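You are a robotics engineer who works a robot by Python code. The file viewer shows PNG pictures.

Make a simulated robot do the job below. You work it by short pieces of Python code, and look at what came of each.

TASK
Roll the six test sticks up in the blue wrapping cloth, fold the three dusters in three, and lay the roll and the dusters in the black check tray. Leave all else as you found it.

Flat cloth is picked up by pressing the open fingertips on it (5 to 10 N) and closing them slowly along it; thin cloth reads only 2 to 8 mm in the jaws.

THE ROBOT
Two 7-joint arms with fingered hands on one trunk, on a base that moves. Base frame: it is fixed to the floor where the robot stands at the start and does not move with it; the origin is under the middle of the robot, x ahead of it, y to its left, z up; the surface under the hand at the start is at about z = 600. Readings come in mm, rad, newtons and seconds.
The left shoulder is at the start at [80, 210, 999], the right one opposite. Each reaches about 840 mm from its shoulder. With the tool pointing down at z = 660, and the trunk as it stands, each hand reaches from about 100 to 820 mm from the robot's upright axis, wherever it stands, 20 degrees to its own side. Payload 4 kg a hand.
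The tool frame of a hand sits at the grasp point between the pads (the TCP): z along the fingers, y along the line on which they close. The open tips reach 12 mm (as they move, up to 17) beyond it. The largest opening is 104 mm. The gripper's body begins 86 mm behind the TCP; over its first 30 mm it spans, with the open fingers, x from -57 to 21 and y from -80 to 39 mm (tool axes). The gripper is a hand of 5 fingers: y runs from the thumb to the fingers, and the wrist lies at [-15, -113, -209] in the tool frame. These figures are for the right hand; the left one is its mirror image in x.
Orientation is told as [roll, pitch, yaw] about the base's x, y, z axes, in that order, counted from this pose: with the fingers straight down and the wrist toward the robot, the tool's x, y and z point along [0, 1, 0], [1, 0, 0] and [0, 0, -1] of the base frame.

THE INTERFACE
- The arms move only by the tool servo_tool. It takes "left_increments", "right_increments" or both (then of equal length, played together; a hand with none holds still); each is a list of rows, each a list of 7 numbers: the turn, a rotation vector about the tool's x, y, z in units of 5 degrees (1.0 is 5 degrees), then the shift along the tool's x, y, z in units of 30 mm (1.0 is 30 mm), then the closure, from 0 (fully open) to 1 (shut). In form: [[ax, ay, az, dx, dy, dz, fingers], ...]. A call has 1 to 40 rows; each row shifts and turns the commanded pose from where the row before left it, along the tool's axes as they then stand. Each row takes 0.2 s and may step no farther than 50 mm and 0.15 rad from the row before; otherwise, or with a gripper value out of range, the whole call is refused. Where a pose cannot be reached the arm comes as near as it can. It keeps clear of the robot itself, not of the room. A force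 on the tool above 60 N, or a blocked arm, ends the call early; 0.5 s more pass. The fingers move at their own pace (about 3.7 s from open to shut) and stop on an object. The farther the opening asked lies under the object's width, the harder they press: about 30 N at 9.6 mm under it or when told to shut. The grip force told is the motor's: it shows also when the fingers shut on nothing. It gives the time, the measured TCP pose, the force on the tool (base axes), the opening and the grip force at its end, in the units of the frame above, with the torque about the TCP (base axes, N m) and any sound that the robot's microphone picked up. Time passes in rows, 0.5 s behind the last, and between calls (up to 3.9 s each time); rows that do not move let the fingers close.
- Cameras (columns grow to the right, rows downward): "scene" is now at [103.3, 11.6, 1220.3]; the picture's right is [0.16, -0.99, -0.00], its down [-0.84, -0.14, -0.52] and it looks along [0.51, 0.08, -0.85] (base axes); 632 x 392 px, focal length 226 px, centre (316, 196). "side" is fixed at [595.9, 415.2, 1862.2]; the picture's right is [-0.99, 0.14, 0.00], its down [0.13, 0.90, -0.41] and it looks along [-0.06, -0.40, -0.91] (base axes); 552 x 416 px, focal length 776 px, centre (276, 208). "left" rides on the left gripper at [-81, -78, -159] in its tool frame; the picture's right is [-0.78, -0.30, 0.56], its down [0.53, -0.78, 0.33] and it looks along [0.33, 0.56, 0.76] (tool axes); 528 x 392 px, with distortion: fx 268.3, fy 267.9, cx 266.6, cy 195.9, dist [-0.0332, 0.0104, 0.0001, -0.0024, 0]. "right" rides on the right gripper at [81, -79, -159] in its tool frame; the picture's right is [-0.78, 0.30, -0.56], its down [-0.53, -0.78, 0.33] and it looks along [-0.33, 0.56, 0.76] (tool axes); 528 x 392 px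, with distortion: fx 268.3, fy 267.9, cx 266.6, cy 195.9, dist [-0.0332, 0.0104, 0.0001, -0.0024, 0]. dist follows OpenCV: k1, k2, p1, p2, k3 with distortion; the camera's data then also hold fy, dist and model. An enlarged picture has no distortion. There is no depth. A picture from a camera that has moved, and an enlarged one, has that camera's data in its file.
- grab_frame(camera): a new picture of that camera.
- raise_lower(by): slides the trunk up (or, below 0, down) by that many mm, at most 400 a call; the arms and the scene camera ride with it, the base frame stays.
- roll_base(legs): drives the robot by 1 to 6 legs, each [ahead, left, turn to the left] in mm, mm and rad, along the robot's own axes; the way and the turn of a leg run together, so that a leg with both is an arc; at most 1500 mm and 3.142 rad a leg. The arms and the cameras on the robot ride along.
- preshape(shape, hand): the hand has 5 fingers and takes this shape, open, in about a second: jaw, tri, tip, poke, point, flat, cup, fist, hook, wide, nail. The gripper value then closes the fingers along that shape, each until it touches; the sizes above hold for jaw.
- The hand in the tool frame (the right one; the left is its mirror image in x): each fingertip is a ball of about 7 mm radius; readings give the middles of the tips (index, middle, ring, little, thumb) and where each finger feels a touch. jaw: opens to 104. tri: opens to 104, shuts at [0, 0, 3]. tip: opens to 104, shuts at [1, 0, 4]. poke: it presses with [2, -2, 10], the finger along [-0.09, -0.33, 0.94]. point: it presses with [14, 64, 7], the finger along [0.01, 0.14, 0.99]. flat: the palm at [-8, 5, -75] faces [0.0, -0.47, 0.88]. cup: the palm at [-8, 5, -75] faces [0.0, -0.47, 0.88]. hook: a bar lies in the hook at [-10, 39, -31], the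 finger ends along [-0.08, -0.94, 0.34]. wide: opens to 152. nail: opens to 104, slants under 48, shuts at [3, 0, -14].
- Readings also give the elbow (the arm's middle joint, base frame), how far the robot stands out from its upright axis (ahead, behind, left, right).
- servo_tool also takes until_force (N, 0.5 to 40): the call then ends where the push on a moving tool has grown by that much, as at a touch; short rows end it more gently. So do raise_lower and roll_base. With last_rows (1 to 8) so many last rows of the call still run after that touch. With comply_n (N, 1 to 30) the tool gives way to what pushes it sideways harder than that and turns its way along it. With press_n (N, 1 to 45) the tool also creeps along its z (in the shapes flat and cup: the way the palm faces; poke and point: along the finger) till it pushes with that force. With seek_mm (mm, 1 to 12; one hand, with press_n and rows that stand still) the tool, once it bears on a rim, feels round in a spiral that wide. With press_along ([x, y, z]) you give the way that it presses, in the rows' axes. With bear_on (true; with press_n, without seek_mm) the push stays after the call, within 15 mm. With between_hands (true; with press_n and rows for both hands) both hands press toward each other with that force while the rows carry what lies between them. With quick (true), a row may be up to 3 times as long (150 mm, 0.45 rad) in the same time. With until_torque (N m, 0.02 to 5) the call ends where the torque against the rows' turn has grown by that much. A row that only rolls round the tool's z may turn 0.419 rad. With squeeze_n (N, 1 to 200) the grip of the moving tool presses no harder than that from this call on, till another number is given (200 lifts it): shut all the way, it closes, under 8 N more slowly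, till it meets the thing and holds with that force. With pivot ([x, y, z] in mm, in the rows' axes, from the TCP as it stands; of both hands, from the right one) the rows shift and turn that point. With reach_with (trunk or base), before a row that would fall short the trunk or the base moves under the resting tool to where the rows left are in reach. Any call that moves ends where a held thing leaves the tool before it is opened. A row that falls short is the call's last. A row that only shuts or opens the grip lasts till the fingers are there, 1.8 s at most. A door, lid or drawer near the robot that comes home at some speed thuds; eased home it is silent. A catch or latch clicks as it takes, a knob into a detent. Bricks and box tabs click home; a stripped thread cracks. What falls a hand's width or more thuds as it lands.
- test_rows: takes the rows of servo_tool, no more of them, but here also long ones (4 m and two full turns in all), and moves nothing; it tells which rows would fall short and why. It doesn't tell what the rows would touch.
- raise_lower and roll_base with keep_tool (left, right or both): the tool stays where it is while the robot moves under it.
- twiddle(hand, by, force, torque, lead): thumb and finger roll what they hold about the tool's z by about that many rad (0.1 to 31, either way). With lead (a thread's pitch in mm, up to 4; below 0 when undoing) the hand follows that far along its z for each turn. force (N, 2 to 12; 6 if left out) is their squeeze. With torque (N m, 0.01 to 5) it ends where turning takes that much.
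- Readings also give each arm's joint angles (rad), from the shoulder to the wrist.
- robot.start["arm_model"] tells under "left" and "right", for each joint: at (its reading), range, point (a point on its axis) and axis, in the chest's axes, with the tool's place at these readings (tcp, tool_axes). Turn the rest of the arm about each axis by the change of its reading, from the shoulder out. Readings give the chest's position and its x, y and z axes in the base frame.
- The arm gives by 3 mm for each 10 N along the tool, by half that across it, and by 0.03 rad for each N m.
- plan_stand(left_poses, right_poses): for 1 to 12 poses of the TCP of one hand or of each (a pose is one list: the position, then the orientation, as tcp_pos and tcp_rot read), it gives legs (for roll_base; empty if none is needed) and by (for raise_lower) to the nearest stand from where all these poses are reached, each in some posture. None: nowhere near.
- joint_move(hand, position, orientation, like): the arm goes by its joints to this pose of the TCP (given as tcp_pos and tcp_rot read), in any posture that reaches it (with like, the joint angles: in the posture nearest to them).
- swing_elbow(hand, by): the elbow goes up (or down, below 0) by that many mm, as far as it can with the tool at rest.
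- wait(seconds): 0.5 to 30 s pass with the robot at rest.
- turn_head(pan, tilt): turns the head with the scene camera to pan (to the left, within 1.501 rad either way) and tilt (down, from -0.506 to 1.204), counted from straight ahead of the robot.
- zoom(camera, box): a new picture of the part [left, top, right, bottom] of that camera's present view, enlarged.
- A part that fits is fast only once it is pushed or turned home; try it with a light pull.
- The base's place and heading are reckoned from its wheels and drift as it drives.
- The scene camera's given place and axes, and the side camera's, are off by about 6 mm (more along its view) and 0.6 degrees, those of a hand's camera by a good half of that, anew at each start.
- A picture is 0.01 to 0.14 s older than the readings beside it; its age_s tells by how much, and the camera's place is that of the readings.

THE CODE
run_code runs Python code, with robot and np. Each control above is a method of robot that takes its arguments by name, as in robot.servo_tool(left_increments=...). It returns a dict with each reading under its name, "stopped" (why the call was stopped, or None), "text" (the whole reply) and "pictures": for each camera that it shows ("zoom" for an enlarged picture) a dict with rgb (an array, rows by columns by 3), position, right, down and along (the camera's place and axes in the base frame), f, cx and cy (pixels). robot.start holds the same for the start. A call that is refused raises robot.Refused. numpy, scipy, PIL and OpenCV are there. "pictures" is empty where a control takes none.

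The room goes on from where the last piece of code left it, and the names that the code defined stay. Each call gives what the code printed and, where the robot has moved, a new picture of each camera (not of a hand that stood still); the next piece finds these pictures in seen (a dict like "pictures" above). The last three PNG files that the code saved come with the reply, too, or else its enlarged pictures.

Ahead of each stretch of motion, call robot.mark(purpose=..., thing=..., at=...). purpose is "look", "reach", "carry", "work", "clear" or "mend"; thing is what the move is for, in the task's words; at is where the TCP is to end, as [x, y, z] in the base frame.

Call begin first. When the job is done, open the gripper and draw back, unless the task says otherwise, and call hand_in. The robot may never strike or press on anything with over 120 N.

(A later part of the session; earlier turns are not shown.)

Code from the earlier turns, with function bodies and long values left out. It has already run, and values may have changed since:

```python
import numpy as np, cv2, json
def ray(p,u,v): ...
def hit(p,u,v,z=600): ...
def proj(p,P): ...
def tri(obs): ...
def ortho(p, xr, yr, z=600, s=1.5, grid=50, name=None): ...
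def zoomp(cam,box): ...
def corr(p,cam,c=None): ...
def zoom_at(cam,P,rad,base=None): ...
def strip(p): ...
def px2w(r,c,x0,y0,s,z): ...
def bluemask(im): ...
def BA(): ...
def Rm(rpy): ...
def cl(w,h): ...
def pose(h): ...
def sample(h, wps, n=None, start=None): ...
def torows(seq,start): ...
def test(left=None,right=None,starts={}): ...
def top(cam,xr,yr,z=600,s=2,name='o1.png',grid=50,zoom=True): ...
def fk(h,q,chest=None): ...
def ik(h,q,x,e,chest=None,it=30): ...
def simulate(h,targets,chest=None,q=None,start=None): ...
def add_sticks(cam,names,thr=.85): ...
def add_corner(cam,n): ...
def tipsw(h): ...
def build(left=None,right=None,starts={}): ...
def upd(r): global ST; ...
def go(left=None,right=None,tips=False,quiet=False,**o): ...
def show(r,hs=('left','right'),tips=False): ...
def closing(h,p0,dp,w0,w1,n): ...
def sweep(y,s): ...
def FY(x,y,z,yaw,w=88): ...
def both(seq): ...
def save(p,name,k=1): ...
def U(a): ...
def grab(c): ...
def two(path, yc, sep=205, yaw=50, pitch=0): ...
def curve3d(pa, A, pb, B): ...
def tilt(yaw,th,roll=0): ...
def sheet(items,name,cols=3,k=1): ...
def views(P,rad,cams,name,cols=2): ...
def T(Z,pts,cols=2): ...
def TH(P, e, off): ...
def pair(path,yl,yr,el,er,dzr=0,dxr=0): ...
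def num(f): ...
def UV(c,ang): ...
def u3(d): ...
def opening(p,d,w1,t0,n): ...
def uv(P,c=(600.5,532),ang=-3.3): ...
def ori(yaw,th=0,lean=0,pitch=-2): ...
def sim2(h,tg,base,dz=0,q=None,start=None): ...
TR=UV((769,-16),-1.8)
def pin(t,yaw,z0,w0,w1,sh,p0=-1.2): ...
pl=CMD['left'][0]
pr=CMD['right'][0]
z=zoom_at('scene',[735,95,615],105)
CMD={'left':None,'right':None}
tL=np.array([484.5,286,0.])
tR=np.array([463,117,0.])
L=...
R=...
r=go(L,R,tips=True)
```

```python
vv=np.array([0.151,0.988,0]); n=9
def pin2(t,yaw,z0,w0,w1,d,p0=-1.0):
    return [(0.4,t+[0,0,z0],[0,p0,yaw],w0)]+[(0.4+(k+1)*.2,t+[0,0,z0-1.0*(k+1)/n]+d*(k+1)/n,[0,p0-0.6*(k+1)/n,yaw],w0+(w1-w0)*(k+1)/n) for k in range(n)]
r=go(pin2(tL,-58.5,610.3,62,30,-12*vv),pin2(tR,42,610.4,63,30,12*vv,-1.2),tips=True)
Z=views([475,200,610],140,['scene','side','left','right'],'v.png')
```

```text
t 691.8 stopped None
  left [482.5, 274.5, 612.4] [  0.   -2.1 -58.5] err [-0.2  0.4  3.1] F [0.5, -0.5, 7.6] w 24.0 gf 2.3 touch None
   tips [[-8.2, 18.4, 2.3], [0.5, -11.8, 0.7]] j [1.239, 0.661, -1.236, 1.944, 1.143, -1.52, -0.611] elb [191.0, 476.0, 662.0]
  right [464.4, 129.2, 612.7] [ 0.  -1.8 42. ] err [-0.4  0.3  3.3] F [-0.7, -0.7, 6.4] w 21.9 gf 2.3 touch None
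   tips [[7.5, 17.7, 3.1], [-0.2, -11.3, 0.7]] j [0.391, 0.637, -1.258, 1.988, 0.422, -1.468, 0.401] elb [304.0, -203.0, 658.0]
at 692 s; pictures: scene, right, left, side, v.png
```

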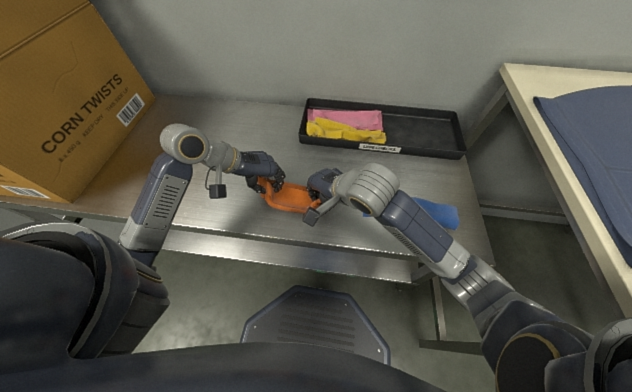

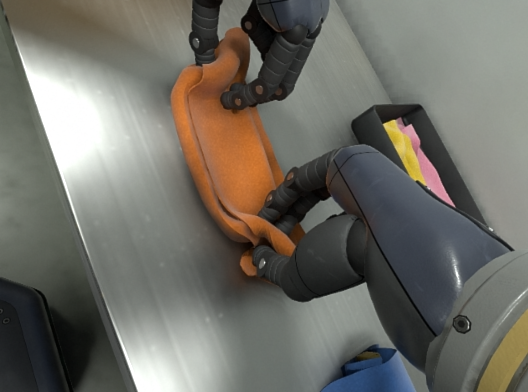

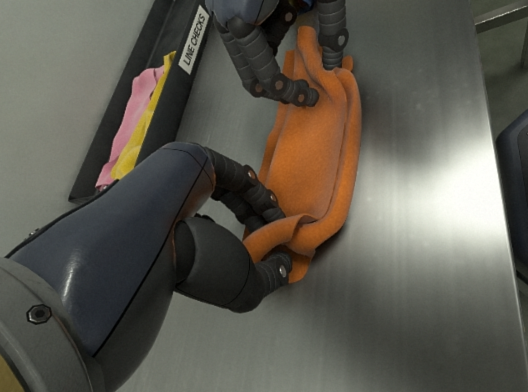

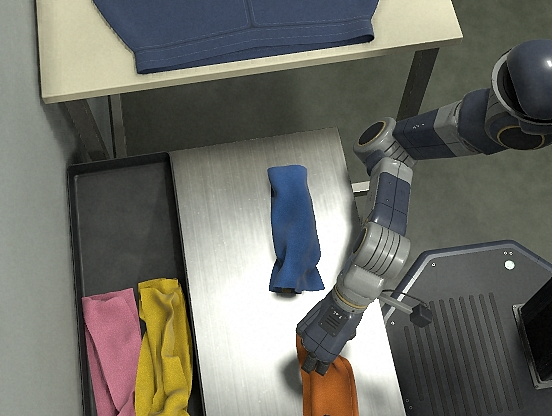

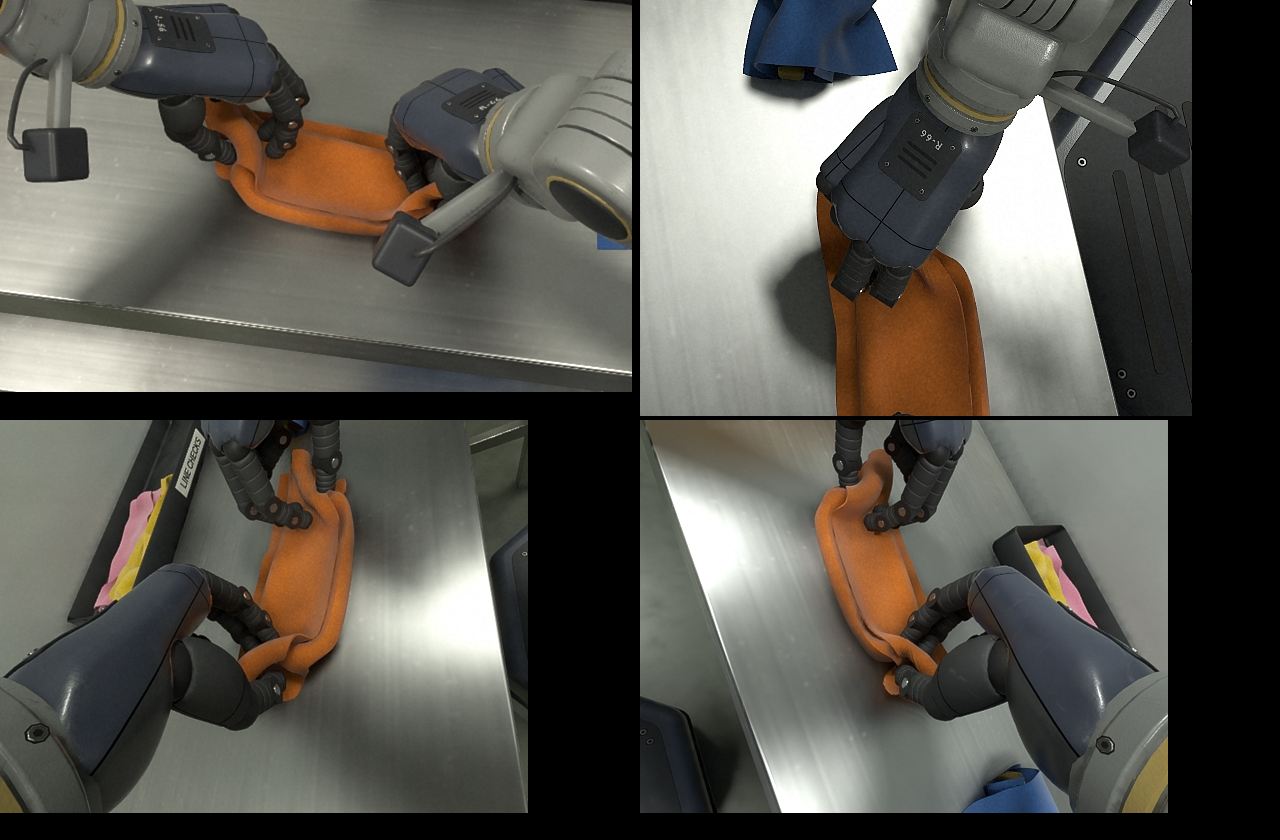

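```python
pl=CMD['left'][0]-3*vv; pr=CMD['right'][0]+3*vv
r=go([(0.4,pl,None,16),(0.6,None,None,0),(1.0,None,None,0)],[(0.4,pr,None,16),(0.6,None,None,0),(1.0,None,None,0)],tips=True,squeeze_n=14)
robot.mark(purpose='carry',thing='orange duster',at=TR(41,-185,622))
L=[(0.5,pl+[2,0,20],None,None),(1.2,[520,262,680],[0,-2,-55],None),(2.0,[598,235,700],ori(-50,-2),None)]
R=[(0.5,pr+[2,0,20],None,None),(1.2,[510,122,680],[0,-2,45],None),(2.0,[602,94,700],ori(48,-1),None)]
r=go(L,R,tips=True)
Z=views([600,165,680],130,['scene','side','left','right'],'v.png')
```

```text
t 693.7 stopped None
  left [482.4, 271.2, 612.3] [  0.2  -1.9 -58.5] err [0.2 0.  3. ] F [-0.1, -2.0, 8.5] w 14.3 gf 13.8 touch None
   tips [[-8.1, 12.2, 2.7], [0.1, -4.6, 0.7]] j [1.232, 0.66, -1.239, 1.951, 1.133, -1.517, -0.6] elb [192.0, 476.0, 662.0]
  right [465.1, 131.9, 612.7] [ 0.  -1.9 42. ] err [-0.2  0.1  3.3] F [-0.5, 1.0, 6.9] w 10.8 gf 13.8 touch None
   tips [[7.1, 11.8, 3.2], [1.3, -4.7, 0.4]] j [0.382, 0.639, -1.255, 1.983, 0.419, -1.463, 0.405] elb [305.0, -202.0, 658.0]
t 696.2 stopped None
  left [597.4, 235.9, 700.9] [  1.5  -3.2 -50.3] err [-0.6  0.9  0.9] F [0.0, -3.6, 0.5] w 5.7 gf 14.2 touch None
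   tips [[-8.7, 11.0, 4.1], [-1.2, -5.9, 1.1]] j [0.764, 1.037, -0.984, 1.669, 1.173, -1.438, -0.274] elb [321.0, 488.0, 739.0]
  right [601.3, 94.4, 701.2] [-0.4 -2.4 48. ] err [-0.7  0.4  1.2] F [-2.4, -0.3, 0.0] w 8.6 gf 14.0 touch None
   tips [[8.3, 11.4, 3.1], [1.1, -4.6, 0.9]] j [0.3, 1.026, -0.902, 1.585, 0.876, -1.449, 0.044] elb [385.0, -208.0, 736.0]
at 696 s; pictures: scene, right, left, side, v.png
```

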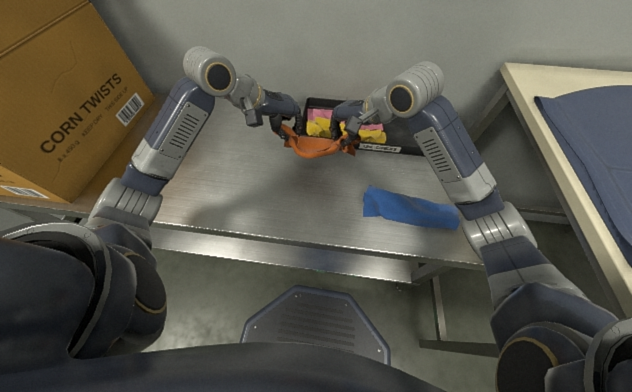

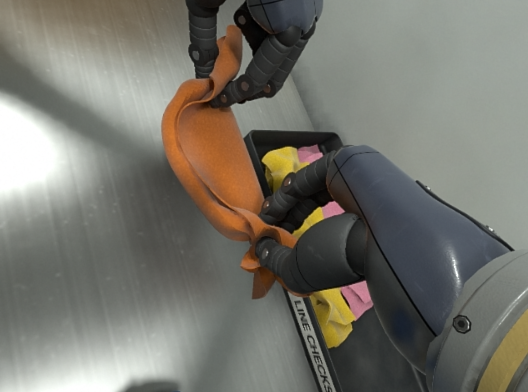

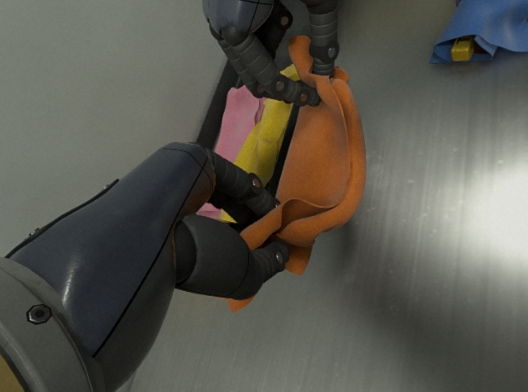

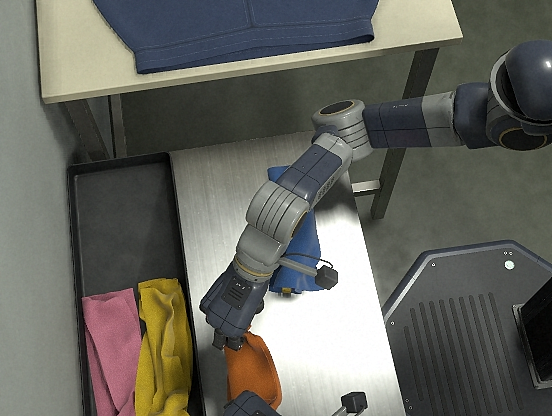

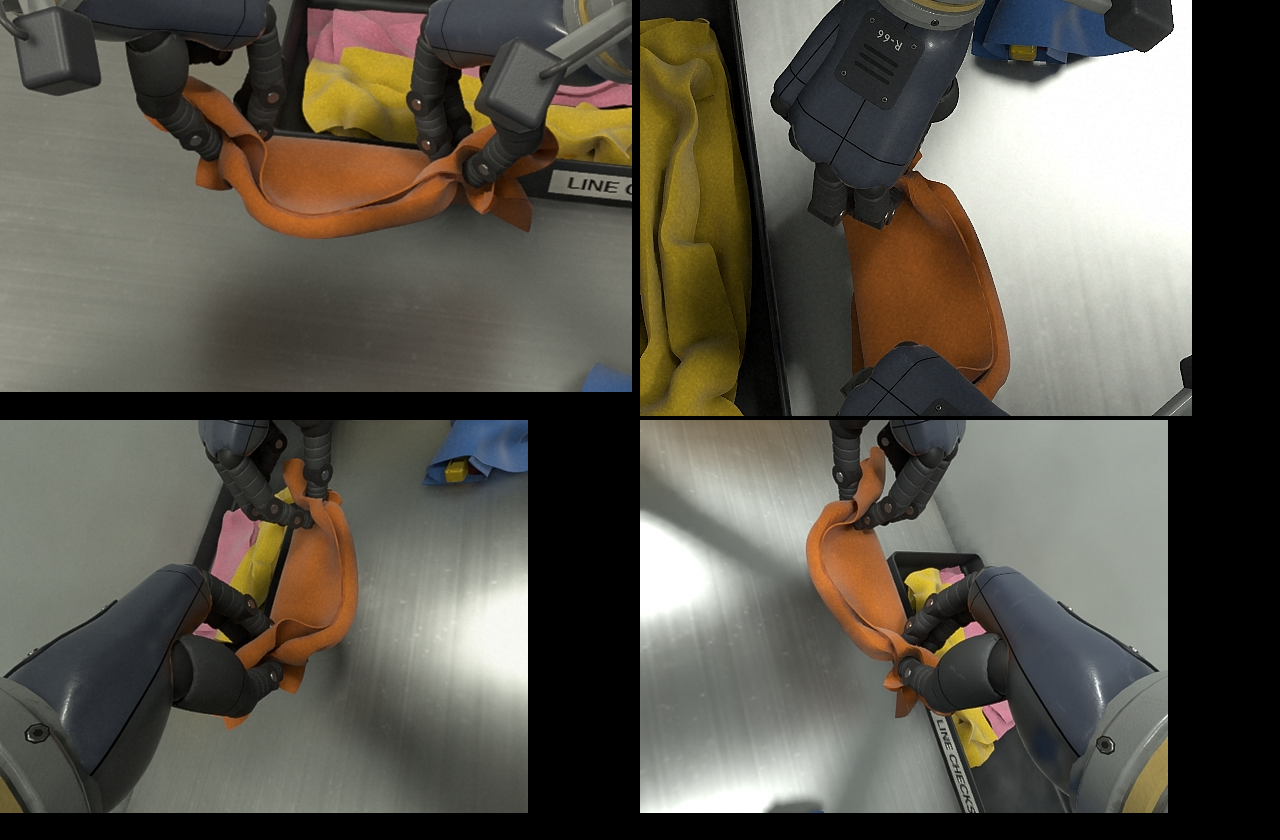

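```python
T(Z,[(529,231),(897,717)]); T(Z,[(485,212),(885,690)])
path=[(1.0,-45,125,700,-9,-6,-3),(1.9,30,15,695,-16,-10,-13),(2.7,47,-80,685,-20,-11,-21),(3.3,49,-117,668,-21,-11,-23),(3.9,46,-119,648,-20,-10,-23),(4.7,30,-119,626,-18,-7,-23)]
L=[(t,TR(u,v+70.5,z),ori(-50,thl,le*0.25),None) for t,u,v,z,thl,thr,le in path]
R=[(t,TR(u,v-70.5,z+2),ori(46,thr,le),None) for t,u,v,z,thl,thr,le in path]
simulate('left',[(np.round(w[1]),w[2]) for w in L])
simulate('right',[(np.round(w[1]),w[2]) for w in R])
_=test(L,R,CMD)
```

```text
[615.8  52.6 636.2] [0.4 0.4]
[582.8  81.4 683.6] [0.4 0.4]
[718. 178. 700.] [  6.5  -8.3 -50.6] err 0.000 elbow [389. 432. 772.] wrist [621. 283. 891.] q [ 0.44  1.17 -0.95  1.21  1.12 -1.16 -0.4 ]
[796.  70. 695.] [ 10.5 -14.6 -52. ] err 0.000 elbow [431. 342. 800.] wrist [678. 183. 868.] q [ 0.09  1.27 -0.93  0.77  1.1  -0.86 -0.49]
[816. -24. 685.] [ 12.6 -18.6 -53.2] err 0.000 elbow [437. 262. 819.] wrist [687.  96. 845.] q [-0.19  1.33 -0.9   0.44  1.12 -0.65 -0.56]
[819. -61. 668.] [ 13.1 -19.5 -53.6] err 0.000 elbow [430. 216. 830.] wrist [688.  61. 825.] q [-0.35  1.38 -0.84  0.2   1.2  -0.54 -0.71]
[817. -63. 648.] [ 12.3 -18.9 -53.3] err 0.000 elbow [427. 205. 830.] wrist [689.  59. 808.] q [-0.39  1.38 -0.8   0.1   1.25 -0.52 -0.8 ]
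[801. -64. 626.] [ 10.6 -17.7 -52.8] err 0.000 elbow [425. 219. 810.] wrist [678.  58. 790.] q [-0.34  1.3  -0.85  0.23  1.19 -0.53 -0.67]
[722.  37. 702.] [-6.4 -4.  46.2] err 0.000 elbow [ 407. -207.  772.] wrist [627. -49. 903.] q [ 0.27  1.17 -0.85  1.15  0.92 -1.26 -0.27]
[801. -71. 697.] [-16.2   0.3  45.1] err 0.000 elbow [ 421. -214.  810.] wrist [ 691. -120.  903.] q [ 0.29  1.31 -0.84  0.78  0.94 -1.16 -0.6 ]
[ 821. -165.  687.] [-22.5   5.1  43.3] err 0.000 elbow [ 418. -231.  824.] wrist [ 706. -182.  895.] q [ 0.35  1.35 -0.85  0.62  0.93 -1.11 -0.8 ]
[ 824. -202.  670.] [-24.    6.4  42.8] err 0.000 elbow [ 415. -238.  821.] wrist [ 709. -211.  879.] q [ 0.37  1.34 -0.85  0.55  0.94 -1.07 -0.89]
[ 821. -204.  650.] [-23.3   7.1  42.9] err 0.000 elbow [ 413. -237.  814.] wrist [ 709. -214.  861.] q [ 0.37  1.32 -0.85  0.53  0.94 -1.05 -0.9 ]
[ 805. -204.  628.] [-21.2   9.3  43.2] err 0.000 elbow [ 408. -240.  804.] wrist [ 705. -214.  844.] q [ 0.39  1.28 -0.87  0.57  0.93 -1.08 -0.89]
every row is in reach
left fingertips at the last pose, as now bent (base frame): [[800.0, -78.0, 625.0], [813.0, -66.0, 628.0], [795.0, -37.0, 691.0], [801.0, -28.0, 697.0], [796.0, -61.0, 624.0]]
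right fingertips at the last pose, as now bent (base frame): [[808.0, -193.0, 621.0], [819.0, -205.0, 627.0], [810.0, -199.0, 698.0], [817.0, -206.0, 707.0], [801.0, -208.0, 628.0]]
at 696 s; pictures: scene, side
```

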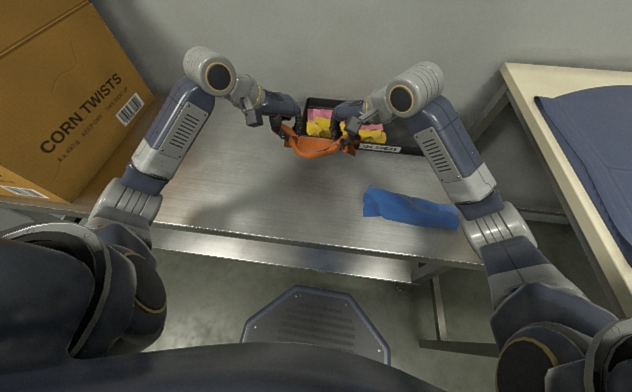

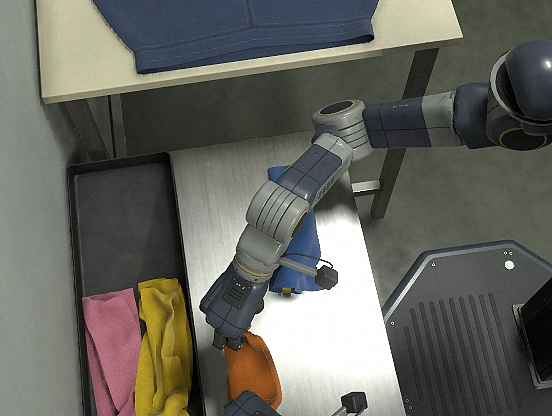

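```python
PL=[(1.0,-45,196,718,-9,0),(1.9,28,86,720,-17,-3),(2.7,42,-15,712,-22,-5),(3.3,44,-52,695,-24,-6),(3.8,44,-55,672,-24,-6)]
PR=[(1.0,-45,55,720,-6,-3),(1.9,30,-55,722,-10,-13),(2.7,48,-156,714,-12,-22),(3.3,51,-193,697,-13,-24),(3.8,51,-196,674,-13,-24)]
L=[(t,TR(u,v,z),ori(-50,th,le),None) for t,u,v,z,th,le in PL]
R=[(t,TR(u,v,z),ori(46,th,le),None) for t,u,v,z,th,le in PR]
simulate('left',[(np.round(w[1]),w[2]) for w in L[2:]])
simulate('right',[(np.round(w[1]),w[2]) for w in R[2:]])
r=go(L,R,tips=True)
Z=views([810,-150,640],125,['scene','side','left','right'],'v.png')
```

```text
[811. -30. 712.] [ 14.4 -19.6 -53.7] err 0.000 elbow [439. 269. 822.] wrist [676.  90. 868.] q [-0.17  1.35 -0.92  0.54  1.04 -0.67 -0.45]
[815. -67. 695.] [ 15.6 -21.5 -54.5] err 0.000 elbow [434. 233. 825.] wrist [676.  56. 845.] q [-0.29  1.36 -0.9   0.37  1.08 -0.55 -0.52]
[815. -70. 672.] [ 15.6 -21.5 -54.5] err 0.000 elbow [430. 226. 818.] wrist [676.  53. 822.] q [-0.32  1.33 -0.89  0.32  1.11 -0.5  -0.58]
[ 822. -170.  714.] [-23.9   5.   43. ] err 0.000 elbow [ 420. -235.  835.] wrist [ 703. -183.  921.] q [ 0.36  1.39 -0.85  0.64  0.92 -1.14 -0.79]
[ 826. -207.  697.] [-26.1   5.6  42.4] err 0.000 elbow [ 414. -245.  828.] wrist [ 704. -212.  902.] q [ 0.39  1.37 -0.85  0.61  0.92 -1.09 -0.87]
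[ 826. -210.  674.] [-26.1   5.6  42.4] err 0.000 elbow [ 411. -244.  817.] wrist [ 704. -215.  879.] q [ 0.4   1.33 -0.86  0.6   0.92 -1.05 -0.88]
t 700.6 stopped None
  left [814.5, -72.1, 673.1] [ 15.6 -21.7 -54.5] err [-0.2 -2.5  1.1] F [1.1, -3.2, 0.1] w 5.7 gf 14.7 touch None
   tips [[-8.7, 11.0, 4.1], [-1.2, -5.9, 1.1]] j [-0.304, 1.319, -0.874, 0.365, 1.054, -0.513, -0.541] elb [428.9, 229.0, 815.0]
  right [826.5, -211.1, 673.8] [-25.7   5.8  42.3] err [ 0.4 -0.8 -0.2] F [-3.0, 3.5, 1.2] w 8.6 gf 14.1 touch None
   tips [[8.7, 11.1, 2.7], [-0.8, -4.4, 1.3]] j [0.4, 1.33, -0.848, 0.609, 0.908, -1.063, -0.874] elb [410.0, -245.0, 818.0]
at 701 s; pictures: scene, right, left, side, v.png
```

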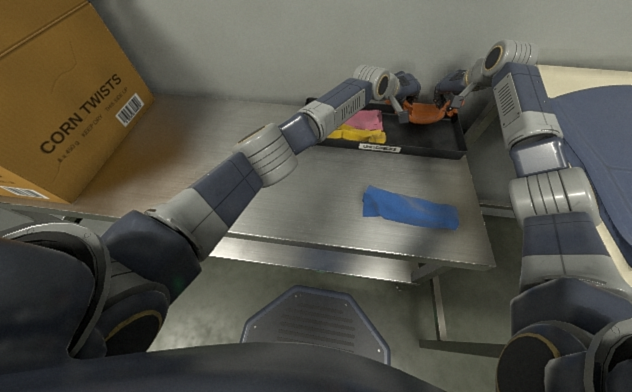

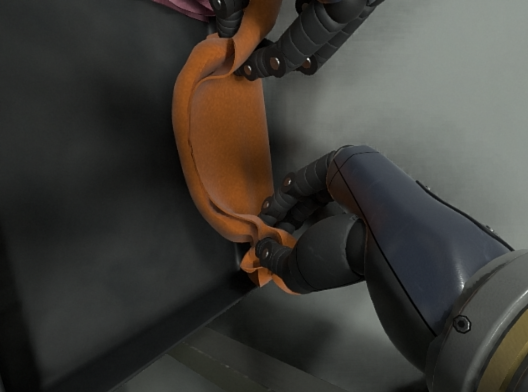

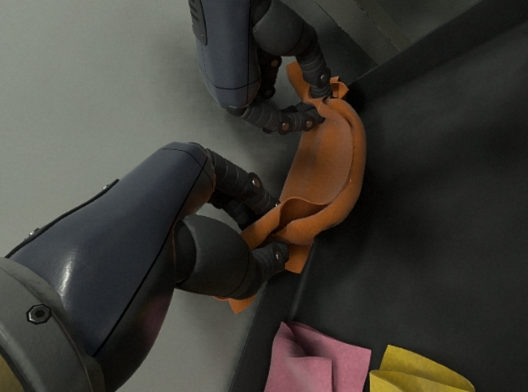

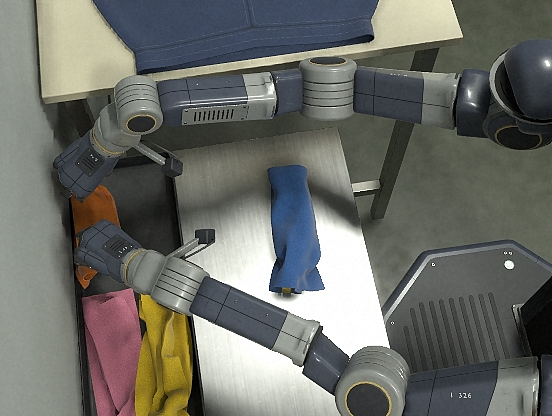

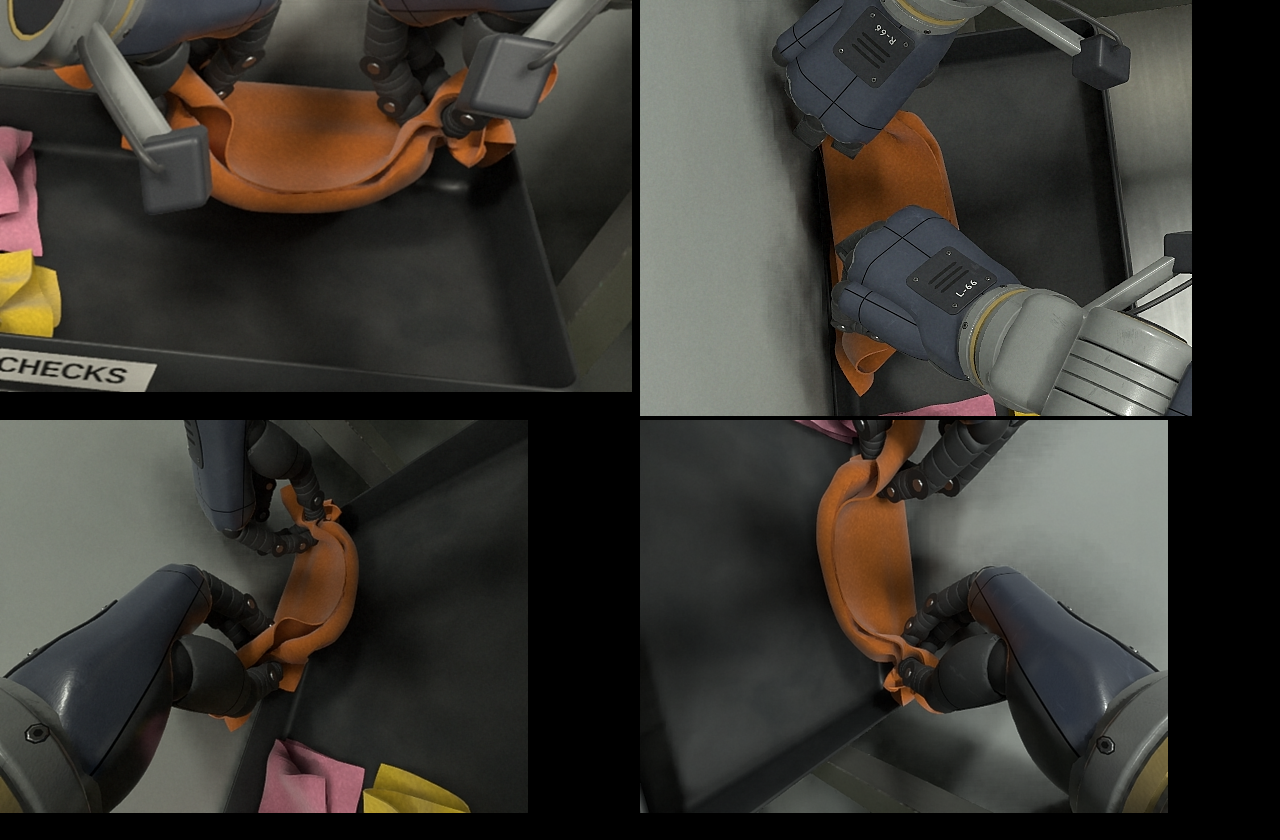

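```python
PL=[(0.7,36,-48,654,-21,-5),(1.5,27,-42,632,-18,-4),(2.0,26,-42,621,-17,-3)]
PR=[(0.7,40,-189,656,-11,-22),(1.5,28,-183,635,-9,-20),(2.0,27,-183,625,-10,-20)]
L=[(t,TR(u,v,z),ori(-50,th,le),None) for t,u,v,z,th,le in PL]
R=[(t,TR(u,v,z),ori(46,th,le),None) for t,u,v,z,th,le in PR]
simulate('right',[(np.round(w[1]),w[2]) for w in R])
r=go(L,R,tips=True)
Z=views([800,-135,620],130,['scene','side','left','right'],'v.png')
```

```text
[ 815. -204.  656.] [-23.2   5.7  43.1] err 0.000 elbow [ 407. -247.  806.] wrist [ 700. -218.  865.] q [ 0.41  1.29 -0.84  0.63  0.92 -1.07 -0.88]
[ 803. -198.  635.] [-20.4   5.8  43.7] err 0.000 elbow [ 401. -249.  793.] wrist [ 695. -219.  847.] q [ 0.42  1.25 -0.84  0.65  0.94 -1.08 -0.87]
[ 802. -198.  625.] [-21.1   5.1  43.6] err 0.000 elbow [ 396. -251.  785.] wrist [ 691. -219.  835.] q [ 0.44  1.22 -0.85  0.68  0.93 -1.06 -0.87]
t 703.1 stopped None
  left [795.5, -58.7, 621.7] [ 11.7 -15.3 -52.3] err [-0.8 -1.5  0.7] F [0.9, -3.7, 1.5] w 5.7 gf 13.9 touch None
   tips [[-8.7, 11.0, 4.1], [-1.2, -5.9, 1.1]] j [-0.305, 1.281, -0.922, 0.337, 1.075, -0.571, -0.501] elb [426.0, 231.0, 805.0]
  right [801.1, -199.0, 624.5] [-21.    5.2  43.8] err [-0.6 -0.9 -0.5] F [-0.5, 3.9, 2.5] w 8.6 gf 13.5 touch None
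   tips [[8.7, 11.1, 2.7], [-0.8, -4.4, 1.3]] j [0.443, 1.21, -0.834, 0.7, 0.918, -1.068, -0.873] elb [393.0, -251.0, 783.0]
at 703 s; pictures: scene, right, left, side, v.png
```

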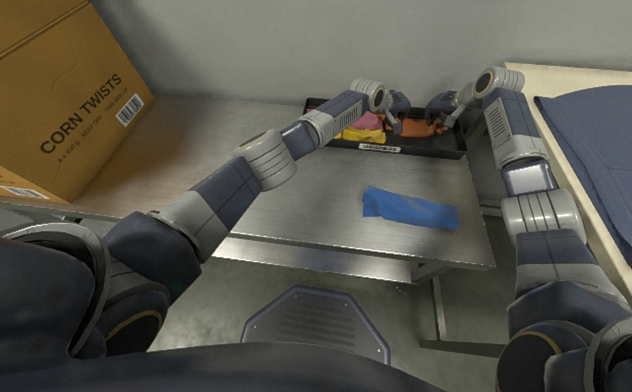

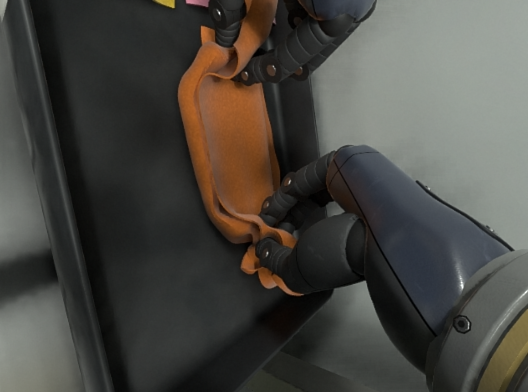

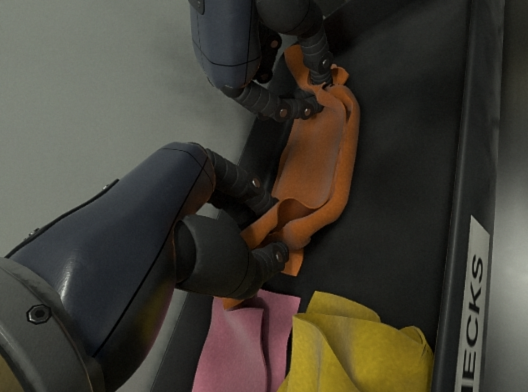

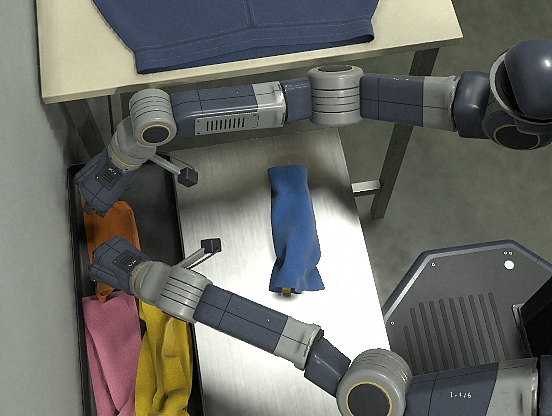

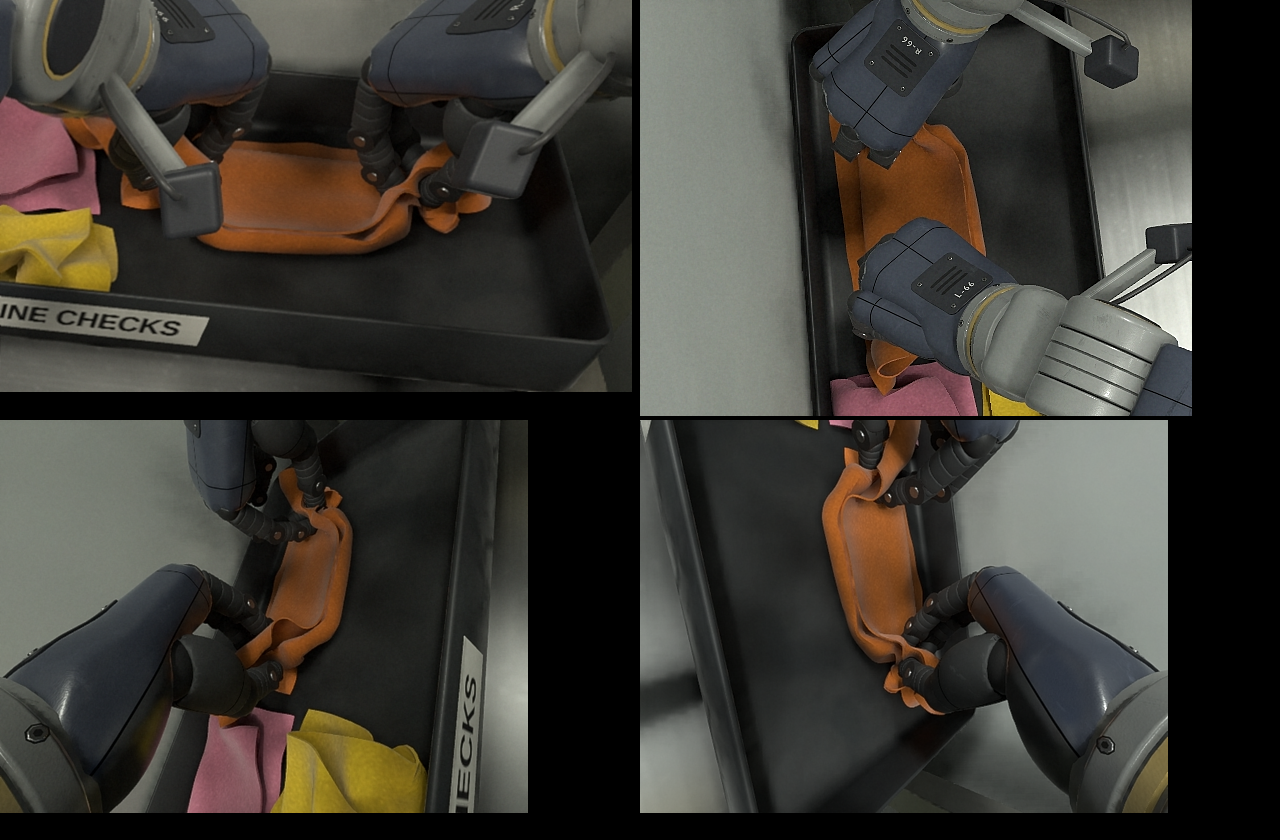

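```python
robot.mark(purpose='clear',thing='orange duster',at=[800,-205,660])
pl=np.array(TR(36,-48,617)); pr=np.array(TR(38,-189,622))
n=8
L=[(0.7,pl,ori(-50,-19,-3,2),None)]+[(0.7+(k+1)*.2,pl-u3(-50)*15*(k+1)/n+[0,0,3*(k+1)/n],ori(-50,-19,-3,2+5*(k+1)/n),16+34*k/(n-1)) for k in range(n)]
R=[(0.7,pr,ori(46,-12,-21),None)]+[(0.7+(k+1)*.2,pr-u3(46)*10*(k+1)/n+[0,0,0.5*(k+1)/n],ori(46,-12,-22),16+30*k/(n-1)) for k in range(n)]
simulate('right',[(np.round(R[-1][1]),R[-1][2])])
r=go(L+[(2.6,None,None,50)],R+[(2.6,None,None,46)],tips=True)
Z=views([800,-135,620],130,['scene','side','left','right'],'v.png')
```

```text
[ 806. -211.  622.] [-23.9   5.   43. ] err 0.000 elbow [ 392. -253.  780.] wrist [ 687. -224.  829.] q [ 0.45  1.2  -0.85  0.69  0.89 -1.02 -0.88]
t 706.3 stopped None the right forearm leant on something, up to 19 N: 
  left [795.5, -49.1, 623.2] [ 13.1  -8.1 -51. ] err [-1.3  2.3  3.2] F [-1.1, -0.2, 6.6] w 53.5 gf 0.0 touch None
   tips [[-9.3, 31.5, 4.5], [-0.7, -37.0, 2.9]] j [-0.407, 1.382, -0.935, 0.133, 1.066, -0.653, -0.517] elb [425.0, 200.0, 835.0]
  right [806.8, -207.2, 624.3] [-23.9   5.1  43.2] err [0.8 3.7 1.8] F [-1.0, 0.4, 0.0] w 45.9 gf 0.1 touch None
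   tips [[9.2, 31.2, 4.2], [-0.2, -30.6, 2.9]] j [0.461, 1.206, -0.874, 0.705, 0.916, -1.016, -0.873] elb [391.0, -255.0, 784.0]
at 706 s; pictures: scene, right, left, side, v.png
```

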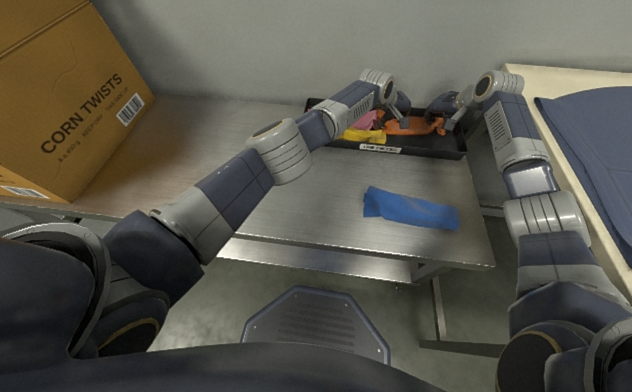

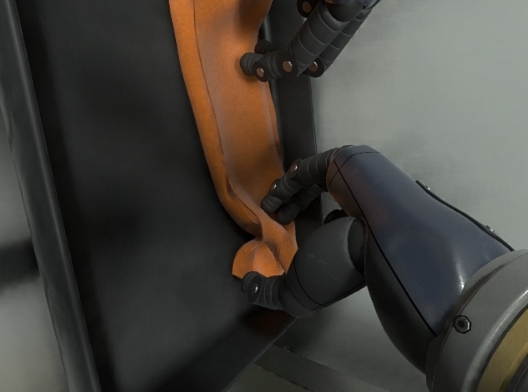

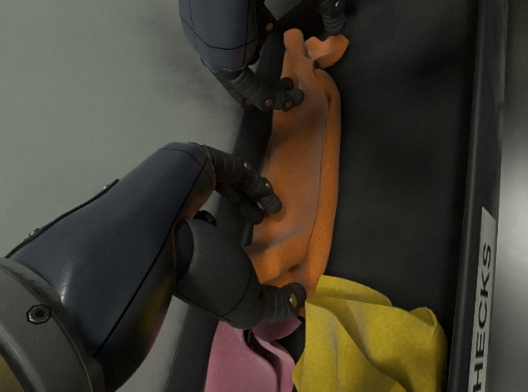

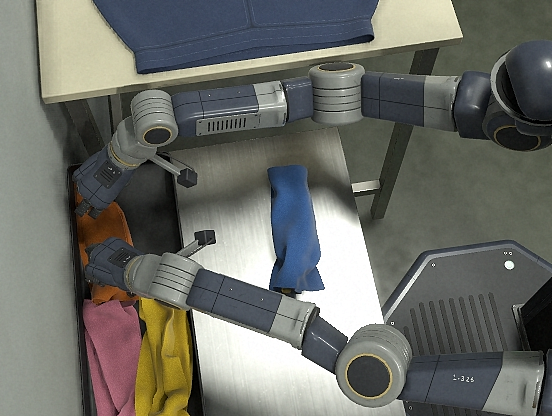

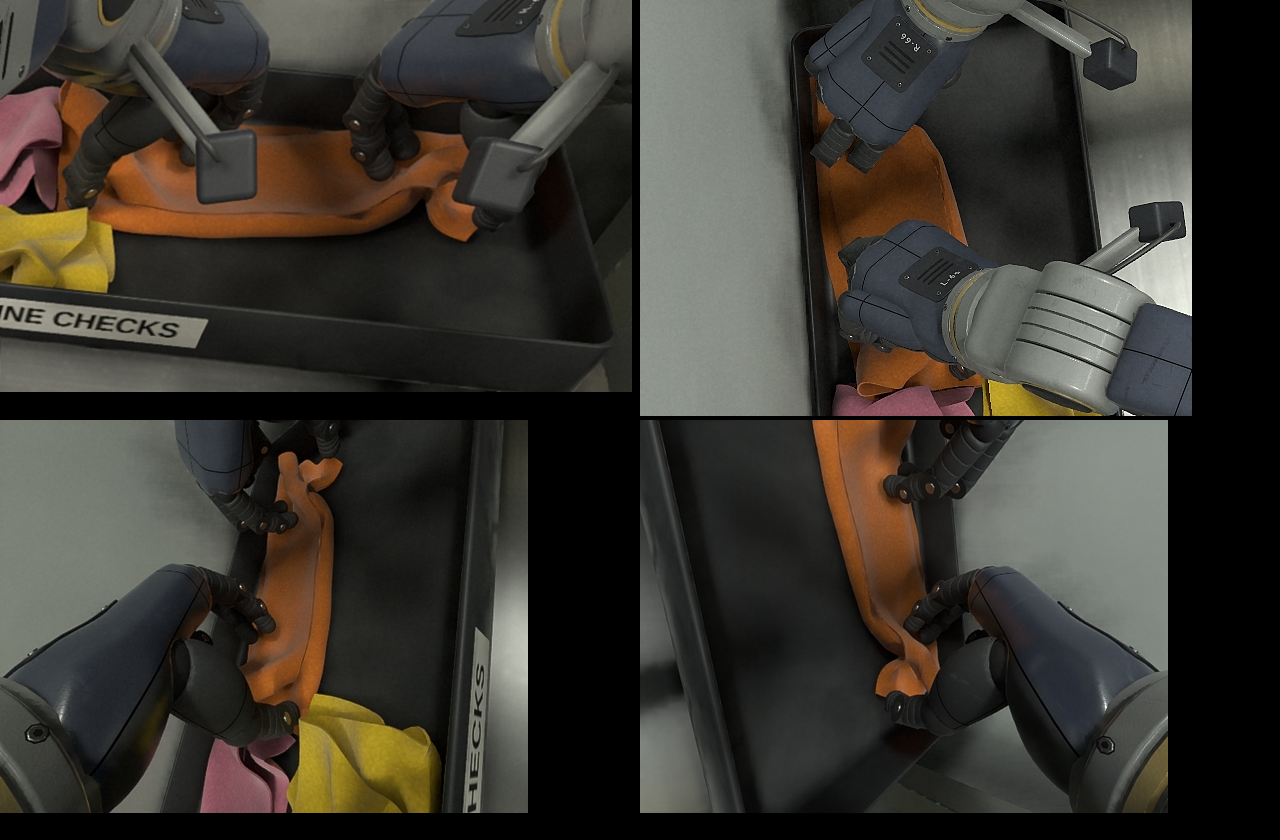

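```python
print(r['text'][-400:])
robot.mark(purpose='clear',thing='orange duster',at=[800,-130,690])
pl=CMD['left'][0]; pr=CMD['right'][0]
L=[(0.5,pl+[-2,2,20],ori(-50,-19,-3,4),50),(1.3,[765,20,690],ori(-48,-14,0),48)]
R=[(0.5,pr+[3,12,22],ori(46,-10,-23),46),(1.3,[805,-140,690],ori(46,-9,-18),46)]
simulate('right',[(np.round(w[1]),w[2]) for w in R])
r=go(L,R,tips=True); print(r['text'][-200:])
Z=views([800,-125,620],135,['scene','side','left','right'],'v.png')
z=zoom_at('scene',[800,-135,615],110); save(z,'p3.png',2)
```

```text
.0, 0.0]
right joints allow a turn about the tool's z of: [1.745, -0.349]
the right forearm leant on something, up to 19 N
trunk travel left (down, up): [-277.0, 563.0]
robot x, y, heading: [71.9, 88.0, 0.004]
stands out: [790.0, 270.0, 300.0, 420.0]
chest position: [73.7, 92.7, 903.0]
chest axes: [[1.0, 0.0006, -0.0034], [-0.0006, 1.0, -0.002], [0.0034, 0.002, 1.0]]
head pan, tilt: [0.162, 1.021]
[ 809. -199.  644.] [-23.3   7.1  42.9] err 0.000 elbow [ 404. -245.  802.] wrist [ 697. -209.  855.] q [ 0.42  1.27 -0.88  0.65  0.91 -1.07 -0.85]
[ 805 -140  690] [-19.    4.5  44.2] err 0.000 elbow [ 416. -233.  818.] wrist [ 698. -169.  901.] q [ 0.36  1.33 -0.85  0.71  0.95 -1.17 -0.73]
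t 708.1 stopped None the right forearm leant on something, up to 30 N: 
  left [761.7, 21.1, 689.6] [ 10.9 -12.4 -49.5] err [-4.5  4.   1.2] F [1.1, -1.2, 1.6] w 47.8 gf 0.1 touch None
   tips [[-9.2, 30.7, 3.8], [-0.2, -32.0, 3.2]] j [0.044, 1.258, -1.035, 0.918, 0.927, -0.888, -0.166] elb [432.0, 330.0, 800.0]
  right [805.7, -140.8, 690.4] [-19.1   4.7  44.3] err [0.5 1.4 1.8] F [-2.5, -2.0, -1.0] w 45.9 gf 0.0 touch None
   tips [[8.8, 29.3, 2.2], [-0.2, -30.6, 2.9]] j [0.356, 1.326, -0.834, 0.723, 0.93, -1.185, -0.73] elb [415.0, -233.0, 816.0]
 0.004]
stands out: [790.0, 270.0, 320.0, 400.0]
chest position: [73.9, 90.7, 901.9]
chest axes: [[1.0, -0.0001, -0.0037], [0.0001, 1.0, 0.0003], [0.0037, -0.0003, 1.0]]
head pan, tilt: [0.162, 1.021]
at 708 s; pictures: scene, right, left, side, v.png, p3.png
```

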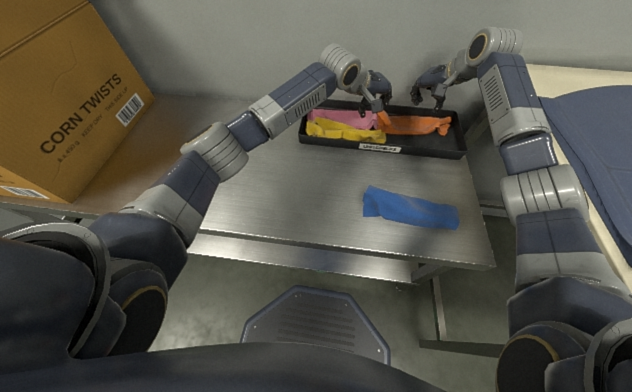

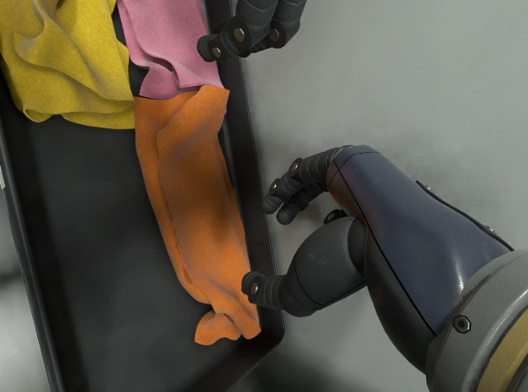

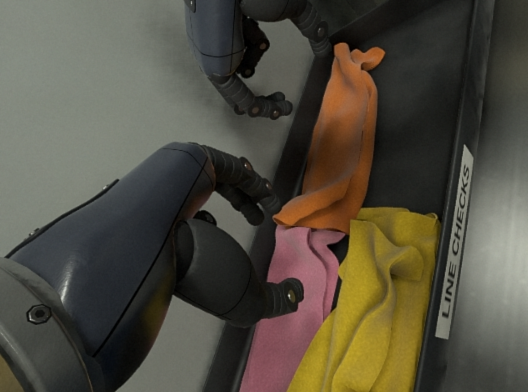

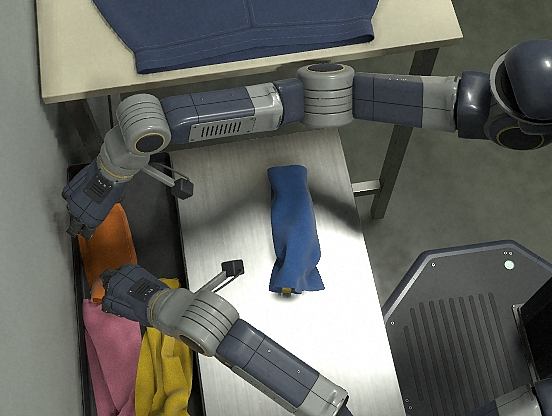

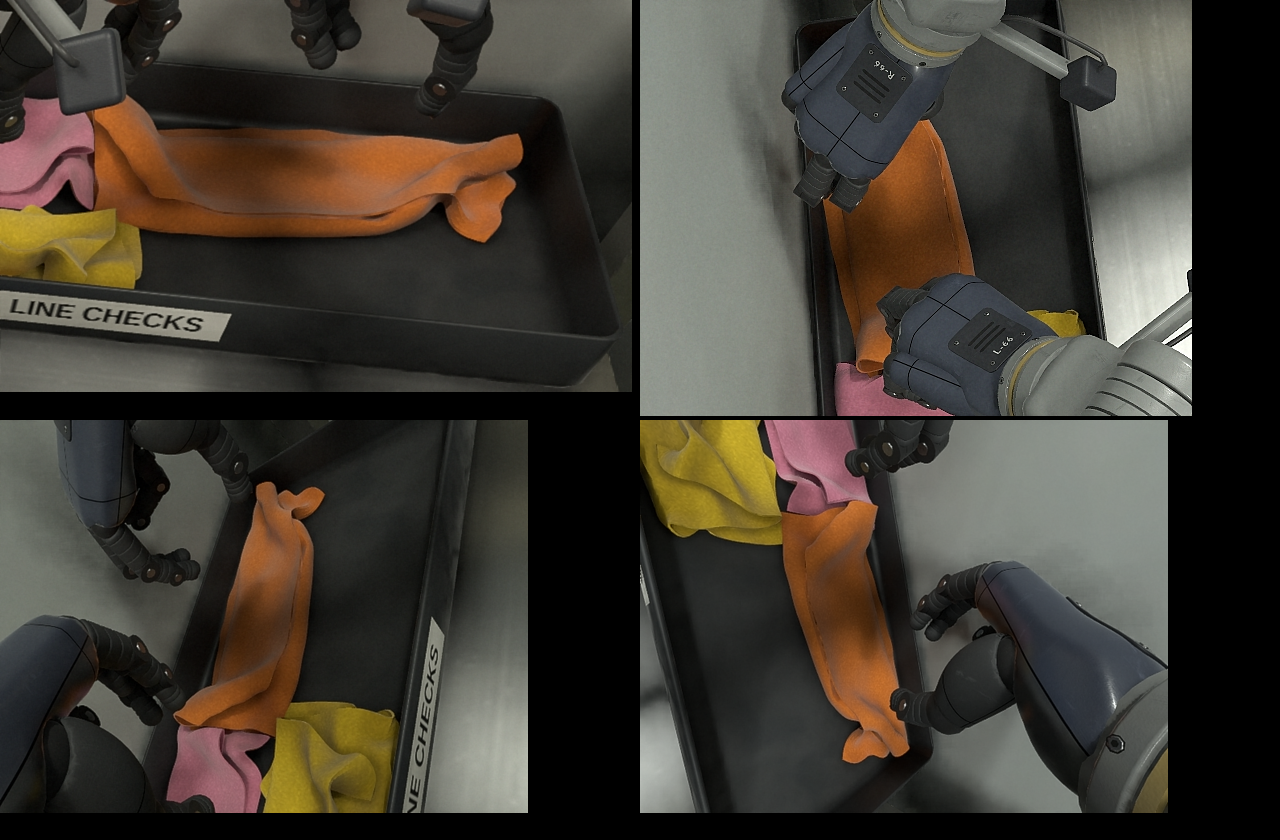

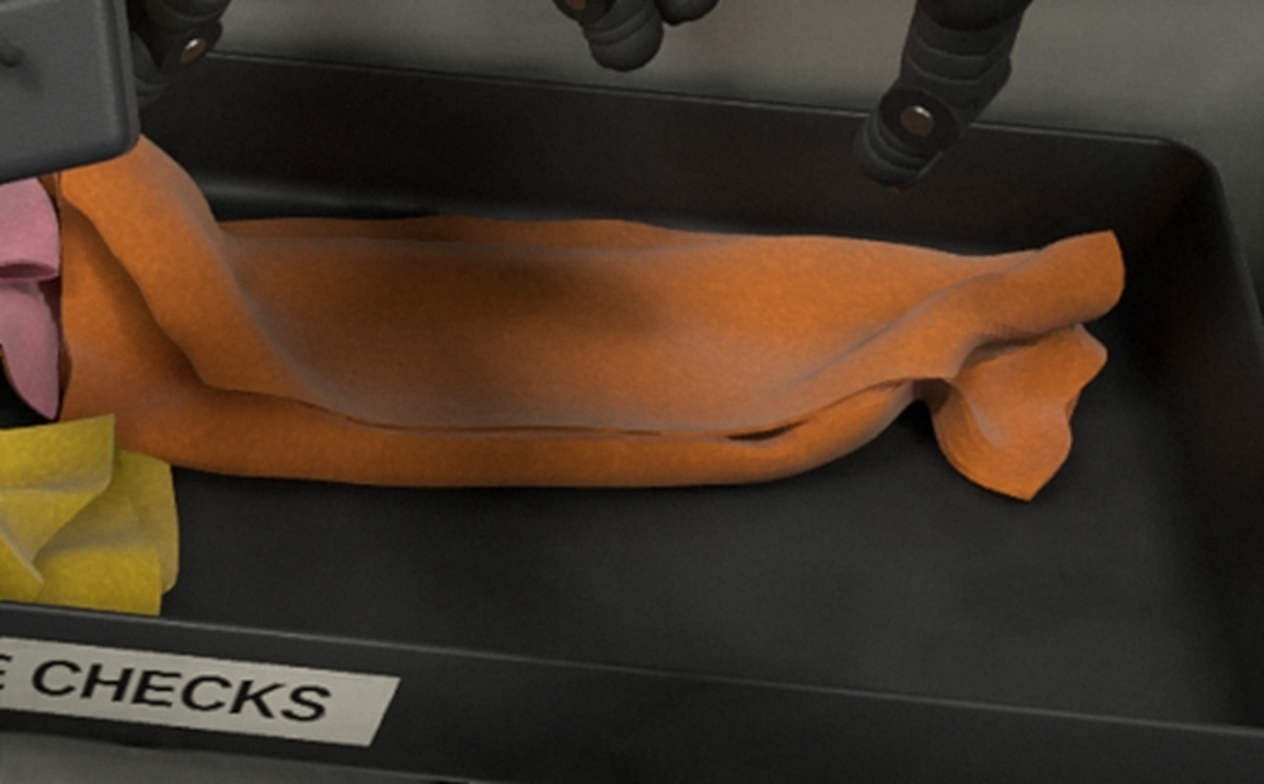

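```python
CMD={'left':None,'right':None}
ps=grab('scene'); pd=grab('side')
save(ps,'scene_now.png',2); save(pd,'side_now.png',2)
```

```text
at 708 s; pictures: scene_now.png, side_now.png
```

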